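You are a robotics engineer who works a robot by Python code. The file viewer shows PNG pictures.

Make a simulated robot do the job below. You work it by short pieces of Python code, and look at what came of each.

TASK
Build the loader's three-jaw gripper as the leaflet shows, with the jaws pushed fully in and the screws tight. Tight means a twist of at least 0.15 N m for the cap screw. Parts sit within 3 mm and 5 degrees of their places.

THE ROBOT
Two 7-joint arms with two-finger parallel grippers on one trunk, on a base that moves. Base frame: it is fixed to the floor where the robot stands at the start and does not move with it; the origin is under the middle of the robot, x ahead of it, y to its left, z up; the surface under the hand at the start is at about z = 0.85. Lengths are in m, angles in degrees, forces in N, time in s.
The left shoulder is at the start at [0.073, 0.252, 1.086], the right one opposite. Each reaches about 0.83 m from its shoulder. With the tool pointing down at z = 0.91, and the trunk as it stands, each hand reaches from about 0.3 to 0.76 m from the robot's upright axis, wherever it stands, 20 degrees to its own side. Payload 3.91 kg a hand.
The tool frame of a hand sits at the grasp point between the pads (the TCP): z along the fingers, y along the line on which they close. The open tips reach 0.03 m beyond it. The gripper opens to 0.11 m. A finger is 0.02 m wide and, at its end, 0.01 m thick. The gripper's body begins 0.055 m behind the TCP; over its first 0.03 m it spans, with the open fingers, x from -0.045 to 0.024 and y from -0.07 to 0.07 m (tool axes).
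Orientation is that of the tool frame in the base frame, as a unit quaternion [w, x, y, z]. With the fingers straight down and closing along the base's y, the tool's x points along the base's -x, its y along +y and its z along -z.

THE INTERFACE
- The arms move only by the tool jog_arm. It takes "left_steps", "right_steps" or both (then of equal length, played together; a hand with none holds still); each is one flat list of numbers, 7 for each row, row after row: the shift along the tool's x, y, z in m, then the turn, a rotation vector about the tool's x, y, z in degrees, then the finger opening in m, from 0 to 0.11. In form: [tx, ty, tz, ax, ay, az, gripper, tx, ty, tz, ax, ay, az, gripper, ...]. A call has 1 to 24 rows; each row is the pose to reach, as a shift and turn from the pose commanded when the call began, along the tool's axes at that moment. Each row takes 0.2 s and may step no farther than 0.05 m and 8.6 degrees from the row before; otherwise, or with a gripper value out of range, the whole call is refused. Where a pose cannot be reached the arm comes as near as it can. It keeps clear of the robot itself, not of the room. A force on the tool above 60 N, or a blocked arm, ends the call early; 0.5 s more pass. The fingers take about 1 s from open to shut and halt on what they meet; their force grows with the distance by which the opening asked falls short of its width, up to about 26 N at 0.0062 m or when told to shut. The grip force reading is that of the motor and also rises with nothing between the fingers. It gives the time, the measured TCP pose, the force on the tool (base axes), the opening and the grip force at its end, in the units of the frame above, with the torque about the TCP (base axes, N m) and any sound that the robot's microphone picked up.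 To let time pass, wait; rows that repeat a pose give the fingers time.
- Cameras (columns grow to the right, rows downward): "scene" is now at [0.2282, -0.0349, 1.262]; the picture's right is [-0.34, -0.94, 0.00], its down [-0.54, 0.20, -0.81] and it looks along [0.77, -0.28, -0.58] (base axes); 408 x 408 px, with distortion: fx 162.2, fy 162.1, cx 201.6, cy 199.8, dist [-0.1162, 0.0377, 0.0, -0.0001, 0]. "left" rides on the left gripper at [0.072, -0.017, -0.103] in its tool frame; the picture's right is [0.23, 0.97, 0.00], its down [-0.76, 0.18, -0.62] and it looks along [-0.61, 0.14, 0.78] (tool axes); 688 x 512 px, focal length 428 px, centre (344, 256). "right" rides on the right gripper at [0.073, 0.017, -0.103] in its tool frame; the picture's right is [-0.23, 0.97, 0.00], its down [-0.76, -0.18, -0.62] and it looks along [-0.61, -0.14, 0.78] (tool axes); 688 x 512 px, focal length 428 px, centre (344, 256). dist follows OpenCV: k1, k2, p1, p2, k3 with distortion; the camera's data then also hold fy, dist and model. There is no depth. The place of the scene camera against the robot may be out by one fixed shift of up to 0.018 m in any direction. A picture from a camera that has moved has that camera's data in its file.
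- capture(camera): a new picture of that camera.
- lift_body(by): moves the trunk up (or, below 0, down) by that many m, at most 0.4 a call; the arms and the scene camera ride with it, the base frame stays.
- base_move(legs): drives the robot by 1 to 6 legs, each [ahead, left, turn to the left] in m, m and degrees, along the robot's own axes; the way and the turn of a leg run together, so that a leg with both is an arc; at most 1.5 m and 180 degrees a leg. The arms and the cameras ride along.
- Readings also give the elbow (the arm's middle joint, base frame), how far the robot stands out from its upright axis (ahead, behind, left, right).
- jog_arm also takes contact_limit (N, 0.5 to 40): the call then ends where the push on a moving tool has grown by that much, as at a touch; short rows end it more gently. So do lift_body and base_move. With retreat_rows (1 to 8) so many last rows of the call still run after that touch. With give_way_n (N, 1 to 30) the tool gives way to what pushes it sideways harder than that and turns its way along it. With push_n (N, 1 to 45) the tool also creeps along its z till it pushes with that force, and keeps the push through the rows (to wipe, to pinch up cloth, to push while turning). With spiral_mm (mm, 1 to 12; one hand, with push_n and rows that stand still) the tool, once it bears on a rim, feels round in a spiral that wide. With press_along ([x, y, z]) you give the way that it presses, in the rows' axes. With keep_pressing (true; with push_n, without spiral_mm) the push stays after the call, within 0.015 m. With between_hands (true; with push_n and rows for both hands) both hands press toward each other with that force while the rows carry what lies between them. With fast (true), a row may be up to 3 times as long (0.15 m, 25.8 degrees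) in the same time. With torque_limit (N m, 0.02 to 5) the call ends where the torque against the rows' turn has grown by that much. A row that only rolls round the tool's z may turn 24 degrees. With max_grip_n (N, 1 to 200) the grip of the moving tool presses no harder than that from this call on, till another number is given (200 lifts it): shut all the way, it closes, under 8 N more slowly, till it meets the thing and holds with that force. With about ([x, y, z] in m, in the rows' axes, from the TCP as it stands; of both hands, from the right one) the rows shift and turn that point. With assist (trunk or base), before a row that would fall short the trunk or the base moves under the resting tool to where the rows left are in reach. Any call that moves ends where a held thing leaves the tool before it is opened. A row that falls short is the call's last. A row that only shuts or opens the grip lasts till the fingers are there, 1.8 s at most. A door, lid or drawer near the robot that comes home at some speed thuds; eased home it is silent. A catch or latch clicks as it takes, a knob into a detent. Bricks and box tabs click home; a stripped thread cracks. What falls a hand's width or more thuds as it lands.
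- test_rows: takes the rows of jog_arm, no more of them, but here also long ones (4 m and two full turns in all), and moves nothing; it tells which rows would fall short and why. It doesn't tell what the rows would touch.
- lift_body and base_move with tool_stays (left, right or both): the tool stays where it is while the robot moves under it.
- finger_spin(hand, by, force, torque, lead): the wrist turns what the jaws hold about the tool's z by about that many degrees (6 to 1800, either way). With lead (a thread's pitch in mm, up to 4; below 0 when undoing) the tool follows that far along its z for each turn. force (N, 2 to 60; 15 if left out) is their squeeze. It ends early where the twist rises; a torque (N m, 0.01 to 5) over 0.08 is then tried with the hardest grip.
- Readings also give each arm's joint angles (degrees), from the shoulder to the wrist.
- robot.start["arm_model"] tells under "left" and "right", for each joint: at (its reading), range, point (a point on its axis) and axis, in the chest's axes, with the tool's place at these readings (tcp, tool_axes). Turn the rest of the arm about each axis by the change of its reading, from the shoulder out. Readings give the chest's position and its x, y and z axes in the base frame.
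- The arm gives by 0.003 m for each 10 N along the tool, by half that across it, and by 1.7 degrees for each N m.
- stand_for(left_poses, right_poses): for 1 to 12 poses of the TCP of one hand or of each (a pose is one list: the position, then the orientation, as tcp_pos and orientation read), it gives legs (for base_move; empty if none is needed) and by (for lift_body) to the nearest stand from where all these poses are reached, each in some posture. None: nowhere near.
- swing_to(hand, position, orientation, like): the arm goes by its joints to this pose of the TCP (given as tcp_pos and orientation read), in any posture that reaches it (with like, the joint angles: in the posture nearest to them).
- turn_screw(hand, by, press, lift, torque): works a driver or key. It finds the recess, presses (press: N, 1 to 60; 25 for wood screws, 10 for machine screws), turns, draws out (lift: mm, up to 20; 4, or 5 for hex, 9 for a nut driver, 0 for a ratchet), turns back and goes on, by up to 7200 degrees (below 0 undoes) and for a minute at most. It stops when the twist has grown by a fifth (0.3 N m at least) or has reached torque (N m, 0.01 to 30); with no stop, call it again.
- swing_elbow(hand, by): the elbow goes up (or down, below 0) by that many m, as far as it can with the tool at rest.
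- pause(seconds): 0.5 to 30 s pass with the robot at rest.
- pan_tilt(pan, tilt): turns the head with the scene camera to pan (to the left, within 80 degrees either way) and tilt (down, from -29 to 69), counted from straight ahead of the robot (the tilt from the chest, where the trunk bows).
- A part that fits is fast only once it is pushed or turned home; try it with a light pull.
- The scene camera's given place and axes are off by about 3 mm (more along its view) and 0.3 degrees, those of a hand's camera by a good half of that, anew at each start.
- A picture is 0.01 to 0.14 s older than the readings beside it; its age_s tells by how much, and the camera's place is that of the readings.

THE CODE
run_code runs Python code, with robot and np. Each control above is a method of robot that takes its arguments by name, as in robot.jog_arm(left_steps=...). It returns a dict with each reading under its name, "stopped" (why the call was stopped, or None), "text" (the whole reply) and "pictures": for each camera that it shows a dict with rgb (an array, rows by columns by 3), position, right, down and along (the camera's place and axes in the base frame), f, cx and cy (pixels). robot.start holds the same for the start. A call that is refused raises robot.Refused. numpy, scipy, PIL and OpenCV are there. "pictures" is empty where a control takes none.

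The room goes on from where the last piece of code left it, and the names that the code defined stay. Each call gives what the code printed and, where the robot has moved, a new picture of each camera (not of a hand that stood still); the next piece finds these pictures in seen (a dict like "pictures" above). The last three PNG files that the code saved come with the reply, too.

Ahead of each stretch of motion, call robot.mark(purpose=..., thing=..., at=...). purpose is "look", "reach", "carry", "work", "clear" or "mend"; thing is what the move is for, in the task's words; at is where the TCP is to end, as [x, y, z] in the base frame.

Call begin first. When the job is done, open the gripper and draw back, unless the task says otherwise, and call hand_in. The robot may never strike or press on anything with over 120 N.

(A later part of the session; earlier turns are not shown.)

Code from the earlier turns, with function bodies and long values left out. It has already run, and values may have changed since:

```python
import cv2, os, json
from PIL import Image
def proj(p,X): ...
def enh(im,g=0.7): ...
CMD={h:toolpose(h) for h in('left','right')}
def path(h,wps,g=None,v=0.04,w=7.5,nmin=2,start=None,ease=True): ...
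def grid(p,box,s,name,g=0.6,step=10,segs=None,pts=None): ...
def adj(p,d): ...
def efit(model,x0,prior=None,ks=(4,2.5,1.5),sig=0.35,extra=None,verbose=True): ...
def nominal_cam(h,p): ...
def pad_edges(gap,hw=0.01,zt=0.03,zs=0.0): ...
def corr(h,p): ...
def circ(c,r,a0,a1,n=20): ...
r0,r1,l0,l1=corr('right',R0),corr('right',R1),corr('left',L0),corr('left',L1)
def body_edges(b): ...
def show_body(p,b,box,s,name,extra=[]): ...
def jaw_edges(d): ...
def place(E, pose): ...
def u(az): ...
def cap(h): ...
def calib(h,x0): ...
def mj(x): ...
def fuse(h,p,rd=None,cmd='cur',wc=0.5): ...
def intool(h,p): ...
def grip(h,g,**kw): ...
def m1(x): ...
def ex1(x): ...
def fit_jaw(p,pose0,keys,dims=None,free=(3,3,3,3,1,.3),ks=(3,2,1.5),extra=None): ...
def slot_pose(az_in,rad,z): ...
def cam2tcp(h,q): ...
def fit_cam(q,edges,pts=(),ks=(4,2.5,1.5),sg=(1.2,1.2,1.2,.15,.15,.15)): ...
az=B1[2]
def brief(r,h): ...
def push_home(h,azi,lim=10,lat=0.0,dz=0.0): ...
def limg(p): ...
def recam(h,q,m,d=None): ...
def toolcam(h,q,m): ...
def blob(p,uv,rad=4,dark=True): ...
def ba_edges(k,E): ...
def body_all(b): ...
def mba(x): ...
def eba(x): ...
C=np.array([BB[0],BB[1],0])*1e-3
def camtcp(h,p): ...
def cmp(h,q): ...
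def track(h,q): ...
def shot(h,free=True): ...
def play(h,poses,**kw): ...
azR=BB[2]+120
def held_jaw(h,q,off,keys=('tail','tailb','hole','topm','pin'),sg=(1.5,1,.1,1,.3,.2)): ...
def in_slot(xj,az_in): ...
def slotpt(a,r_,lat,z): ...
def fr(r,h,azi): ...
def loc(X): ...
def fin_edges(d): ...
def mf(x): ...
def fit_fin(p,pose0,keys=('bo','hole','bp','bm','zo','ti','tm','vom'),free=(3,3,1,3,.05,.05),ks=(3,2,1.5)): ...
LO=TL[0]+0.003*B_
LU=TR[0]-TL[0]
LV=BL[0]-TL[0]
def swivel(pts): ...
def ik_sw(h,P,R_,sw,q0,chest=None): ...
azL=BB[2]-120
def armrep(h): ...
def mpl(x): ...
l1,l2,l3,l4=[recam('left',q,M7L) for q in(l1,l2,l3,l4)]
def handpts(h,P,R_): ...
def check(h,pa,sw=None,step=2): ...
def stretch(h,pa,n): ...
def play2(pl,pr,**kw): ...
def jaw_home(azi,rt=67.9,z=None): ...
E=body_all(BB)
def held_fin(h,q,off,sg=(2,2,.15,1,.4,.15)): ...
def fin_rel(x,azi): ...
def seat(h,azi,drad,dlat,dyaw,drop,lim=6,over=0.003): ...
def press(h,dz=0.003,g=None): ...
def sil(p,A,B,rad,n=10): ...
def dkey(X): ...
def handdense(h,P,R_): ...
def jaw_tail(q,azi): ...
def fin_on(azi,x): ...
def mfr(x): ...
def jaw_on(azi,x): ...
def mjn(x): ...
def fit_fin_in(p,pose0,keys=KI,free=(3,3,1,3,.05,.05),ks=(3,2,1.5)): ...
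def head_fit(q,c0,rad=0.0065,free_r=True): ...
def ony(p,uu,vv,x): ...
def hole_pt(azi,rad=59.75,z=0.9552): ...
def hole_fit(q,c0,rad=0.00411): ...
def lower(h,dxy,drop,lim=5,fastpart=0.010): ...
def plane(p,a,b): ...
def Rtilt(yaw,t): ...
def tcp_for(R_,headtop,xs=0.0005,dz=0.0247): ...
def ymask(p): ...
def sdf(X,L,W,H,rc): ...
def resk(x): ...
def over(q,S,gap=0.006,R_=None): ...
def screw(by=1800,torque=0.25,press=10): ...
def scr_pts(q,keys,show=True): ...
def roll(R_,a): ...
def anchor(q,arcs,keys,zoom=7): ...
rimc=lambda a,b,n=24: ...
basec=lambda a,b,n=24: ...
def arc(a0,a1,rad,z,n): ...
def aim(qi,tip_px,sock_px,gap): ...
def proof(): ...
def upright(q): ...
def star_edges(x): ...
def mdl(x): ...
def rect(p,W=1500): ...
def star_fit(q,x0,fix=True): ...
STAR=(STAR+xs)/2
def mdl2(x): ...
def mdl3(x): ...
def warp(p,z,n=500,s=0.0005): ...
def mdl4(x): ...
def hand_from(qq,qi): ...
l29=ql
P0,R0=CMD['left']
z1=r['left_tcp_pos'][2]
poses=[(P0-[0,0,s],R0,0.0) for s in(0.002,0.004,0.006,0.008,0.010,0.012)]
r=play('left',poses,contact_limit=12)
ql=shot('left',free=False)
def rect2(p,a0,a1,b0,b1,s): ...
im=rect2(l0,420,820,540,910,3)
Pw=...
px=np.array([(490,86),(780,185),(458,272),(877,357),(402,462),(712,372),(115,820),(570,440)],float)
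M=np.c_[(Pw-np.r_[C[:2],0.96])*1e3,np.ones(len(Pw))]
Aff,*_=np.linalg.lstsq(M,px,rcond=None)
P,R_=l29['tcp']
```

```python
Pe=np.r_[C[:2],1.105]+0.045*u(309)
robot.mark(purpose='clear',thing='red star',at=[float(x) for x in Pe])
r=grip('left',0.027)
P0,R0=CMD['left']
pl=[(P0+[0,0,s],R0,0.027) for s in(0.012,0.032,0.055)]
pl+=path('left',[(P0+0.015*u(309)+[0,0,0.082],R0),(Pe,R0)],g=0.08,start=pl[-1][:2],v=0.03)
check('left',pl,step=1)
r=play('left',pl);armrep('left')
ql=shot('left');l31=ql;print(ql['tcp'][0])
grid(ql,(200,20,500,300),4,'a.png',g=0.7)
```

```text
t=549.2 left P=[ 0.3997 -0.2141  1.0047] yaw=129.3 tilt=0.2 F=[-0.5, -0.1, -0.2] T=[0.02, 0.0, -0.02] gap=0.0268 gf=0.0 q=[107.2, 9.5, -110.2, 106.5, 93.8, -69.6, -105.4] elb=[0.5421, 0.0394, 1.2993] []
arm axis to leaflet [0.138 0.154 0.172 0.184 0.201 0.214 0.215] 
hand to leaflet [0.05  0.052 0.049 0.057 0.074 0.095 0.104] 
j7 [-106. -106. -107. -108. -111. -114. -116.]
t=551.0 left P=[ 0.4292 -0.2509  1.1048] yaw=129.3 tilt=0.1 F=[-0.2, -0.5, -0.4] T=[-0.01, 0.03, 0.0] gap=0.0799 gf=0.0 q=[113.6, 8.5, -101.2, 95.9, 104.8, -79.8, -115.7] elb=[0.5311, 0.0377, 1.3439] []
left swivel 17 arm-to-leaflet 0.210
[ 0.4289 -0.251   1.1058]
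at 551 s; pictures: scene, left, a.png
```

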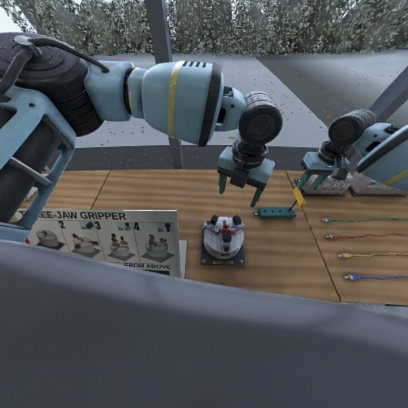

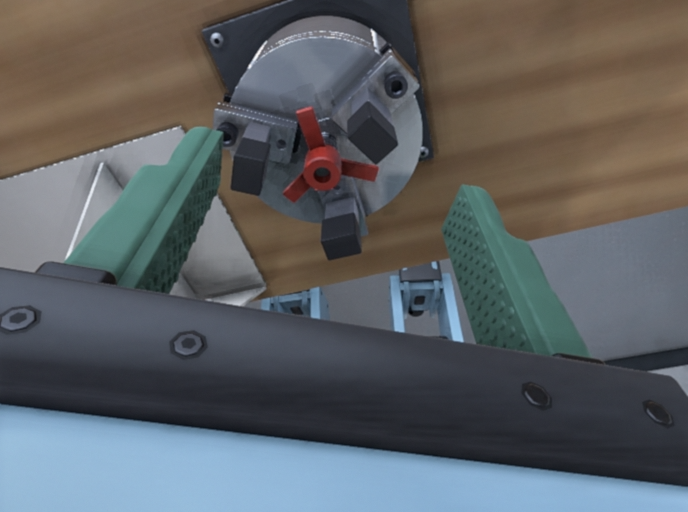

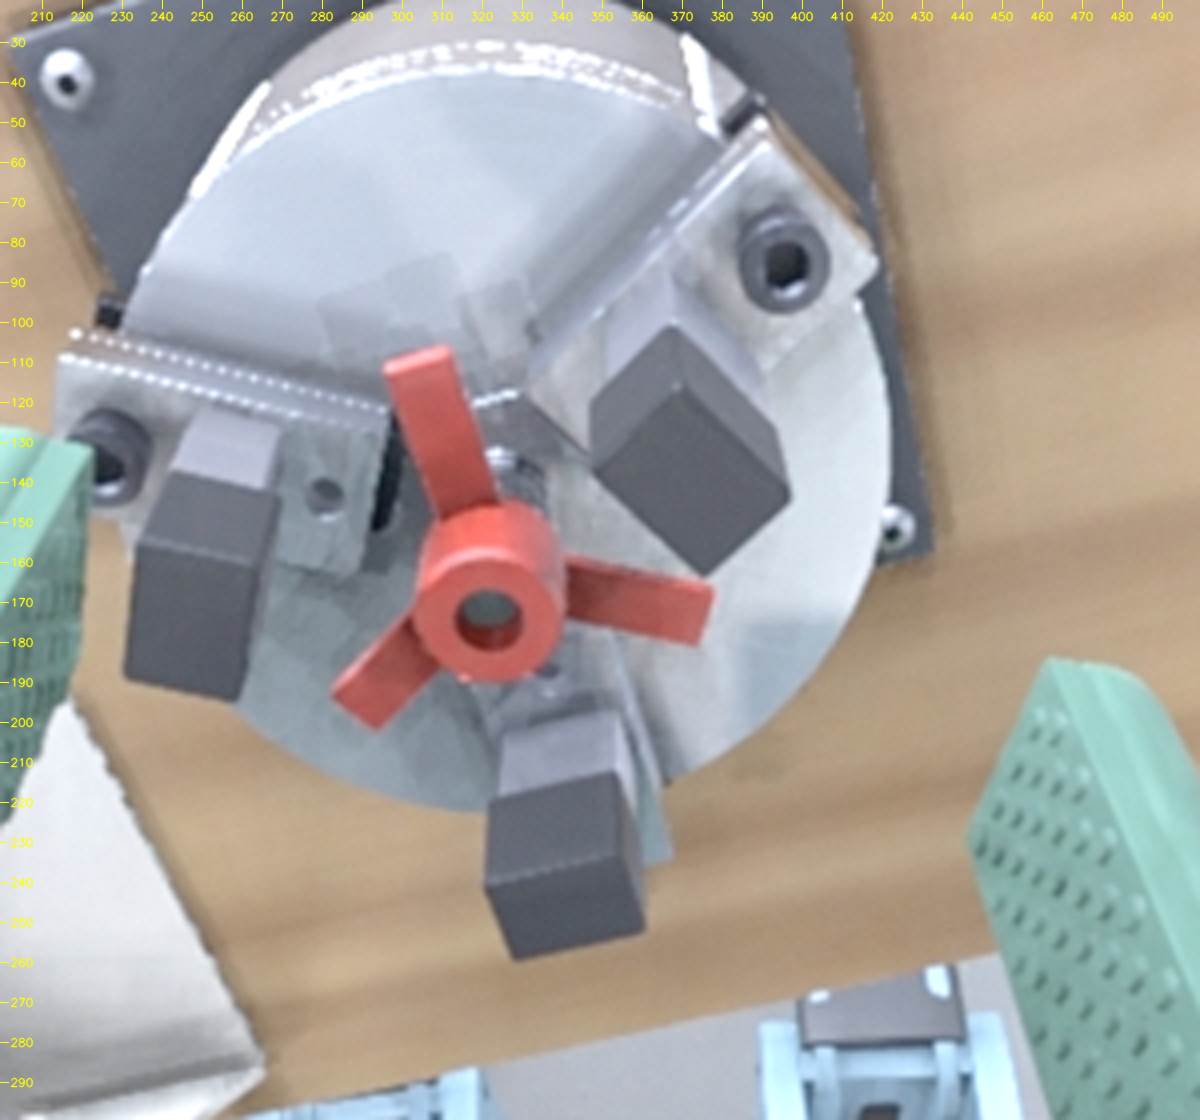

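```python
arcs=[rimc(178,262,40),rimc(-12,24,14),rimc(88,140,20)]
qq=anchor(ql,arcs,['FL','NR'])
segs=list(arcs)
for nm,a,keys in(('near',az,('to','ti','tp','tm','zi')),('right',azR,('bo','to','ti','tp','tm')),('left',azL,('bo','bi','pinh','to','ti','tp','tm'))):
    x,sd=efit(lambda x:[(qq,fin_on(a,[x[0],x[1],943.7,0])[k]) for k in keys],[68.6,0],ks=(2.5,1.5),verbose=False);print(nm,'tail radial, lateral',np.round(x,2),np.round(sd,2))
    F_=fin_on(a,[68.6,0,943.7,0]);segs+=[F_[k] for k in('bo','bi','bp','bm','pinh','to','ti','tp','tm')]
x0=STAR.copy();x0[:3]=[C[0]*1e3,C[1]*1e3,984];x0[5]=969.7;x0[8]=-21.3
def m5(x):
    xx=x0.copy();xx[[0,1,8]]=x;return [(qq,v) for k,v in star_edges(xx).items() if k!='top']
x,sd=efit(m5,x0[[0,1,8]],ks=(2.5,1.5));print('star',np.round(x-x0[[0,1,8]],2))
segs+=[(v,(0,255,0)) for v in star_edges(x0).values()]
grid(qq,(200,20,450,280),4.5,'a.png',g=0.7,segs=segs)
sc=cap('scene');Image.fromarray(np.hstack([cv2.resize(enh(p['rgb'],.8),(816,816),interpolation=cv2.INTER_CUBIC) for p in(sc,)])).save('b.png')
```

```text
FL [214.5  39.2] [216.4  40.9]
NR [420.5 151.6] [422.6 153.3]
edge res: -0.0/38 -0.1/11 0.0/18
cam [-0.4647  0.6752  0.6164  0.2337 -0.1513 -0.024 ] [0.4783 0.5323 0.1705 0.0969 0.0929 0.0935]
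near tail radial, lateral [68.71  0.09] [0.05 0.06]
right tail radial, lateral [69.22 -0.26] [0.05 0.06]
left tail radial, lateral [68.4  -0.38] [0.04 0.06]
edge res: -0.0/24 0.2/9 -0.4/10 0.3/6 -0.8/10 0.1/9 -0.0/6 1.2/10 0.2/10 -0.1/6
star [0.02 0.   0.82]
at 551 s; pictures: a.png, b.png
```

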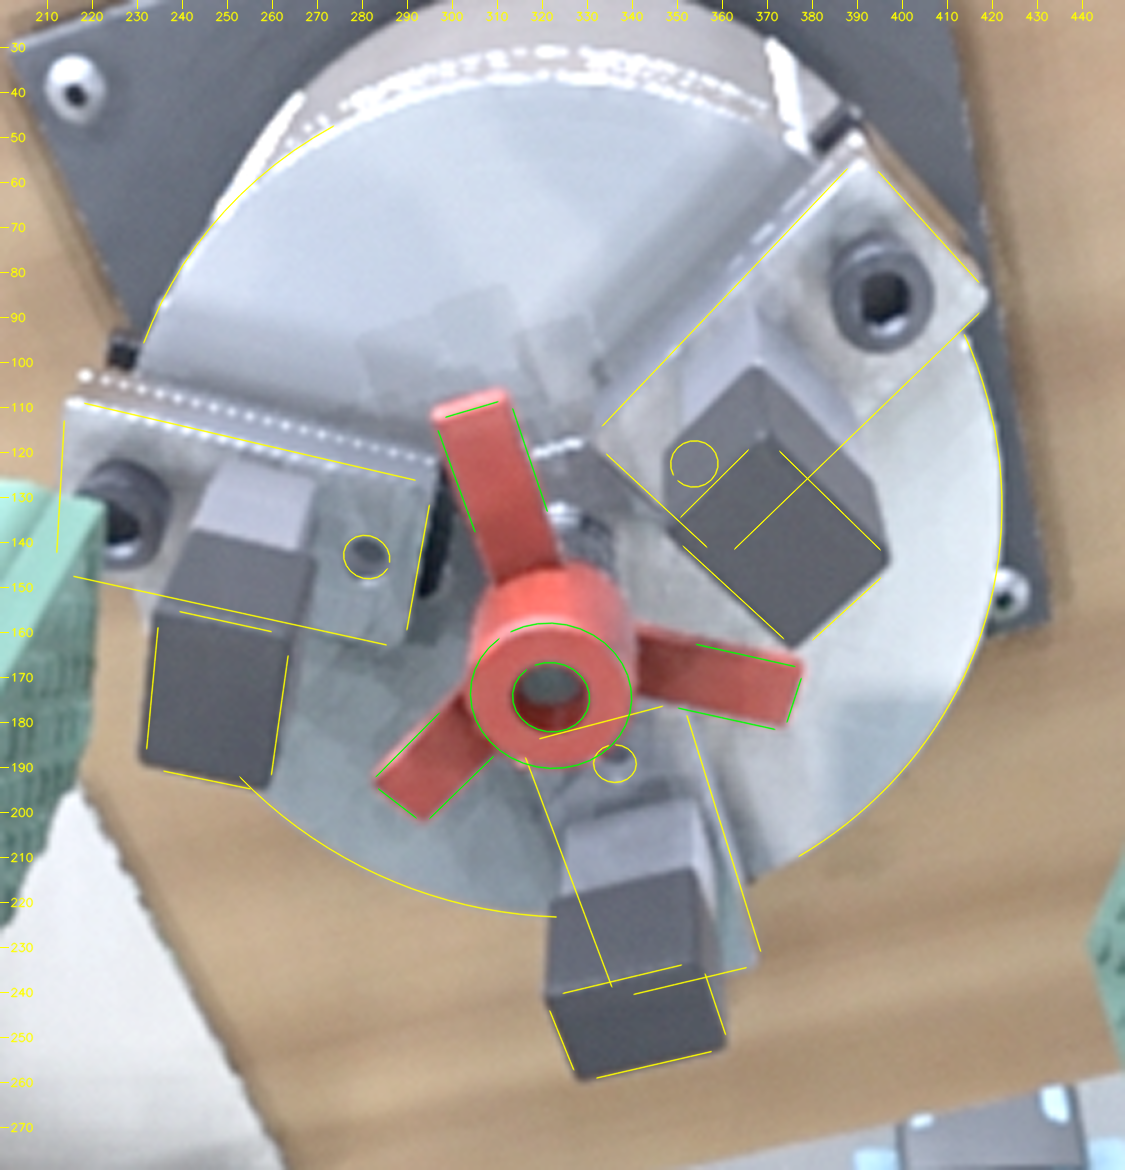

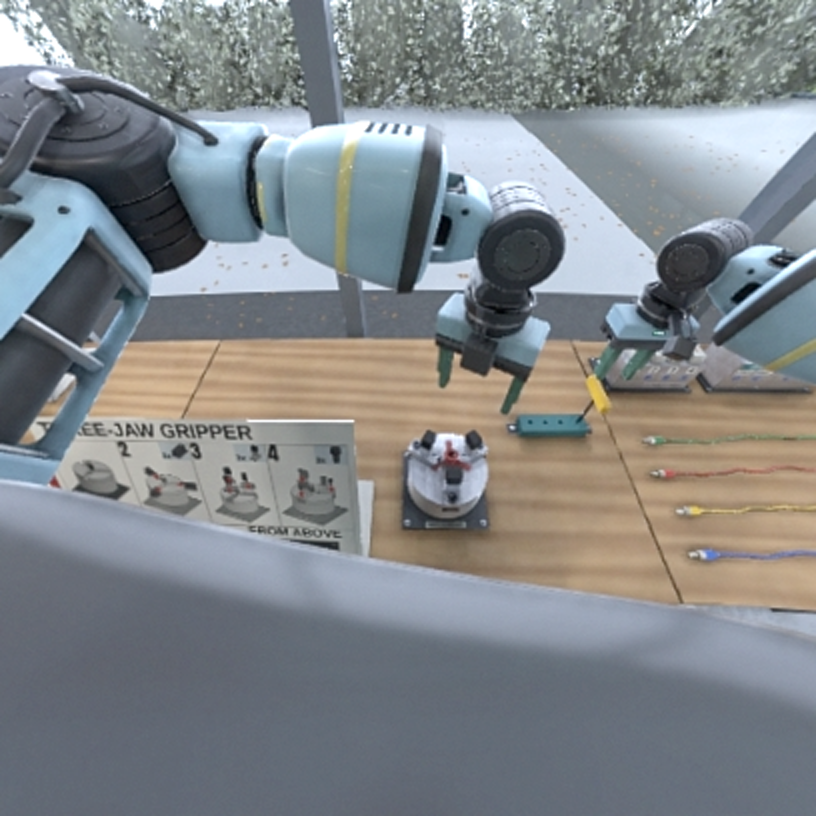

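Request:
hand_in()

```text
Handed in.
```

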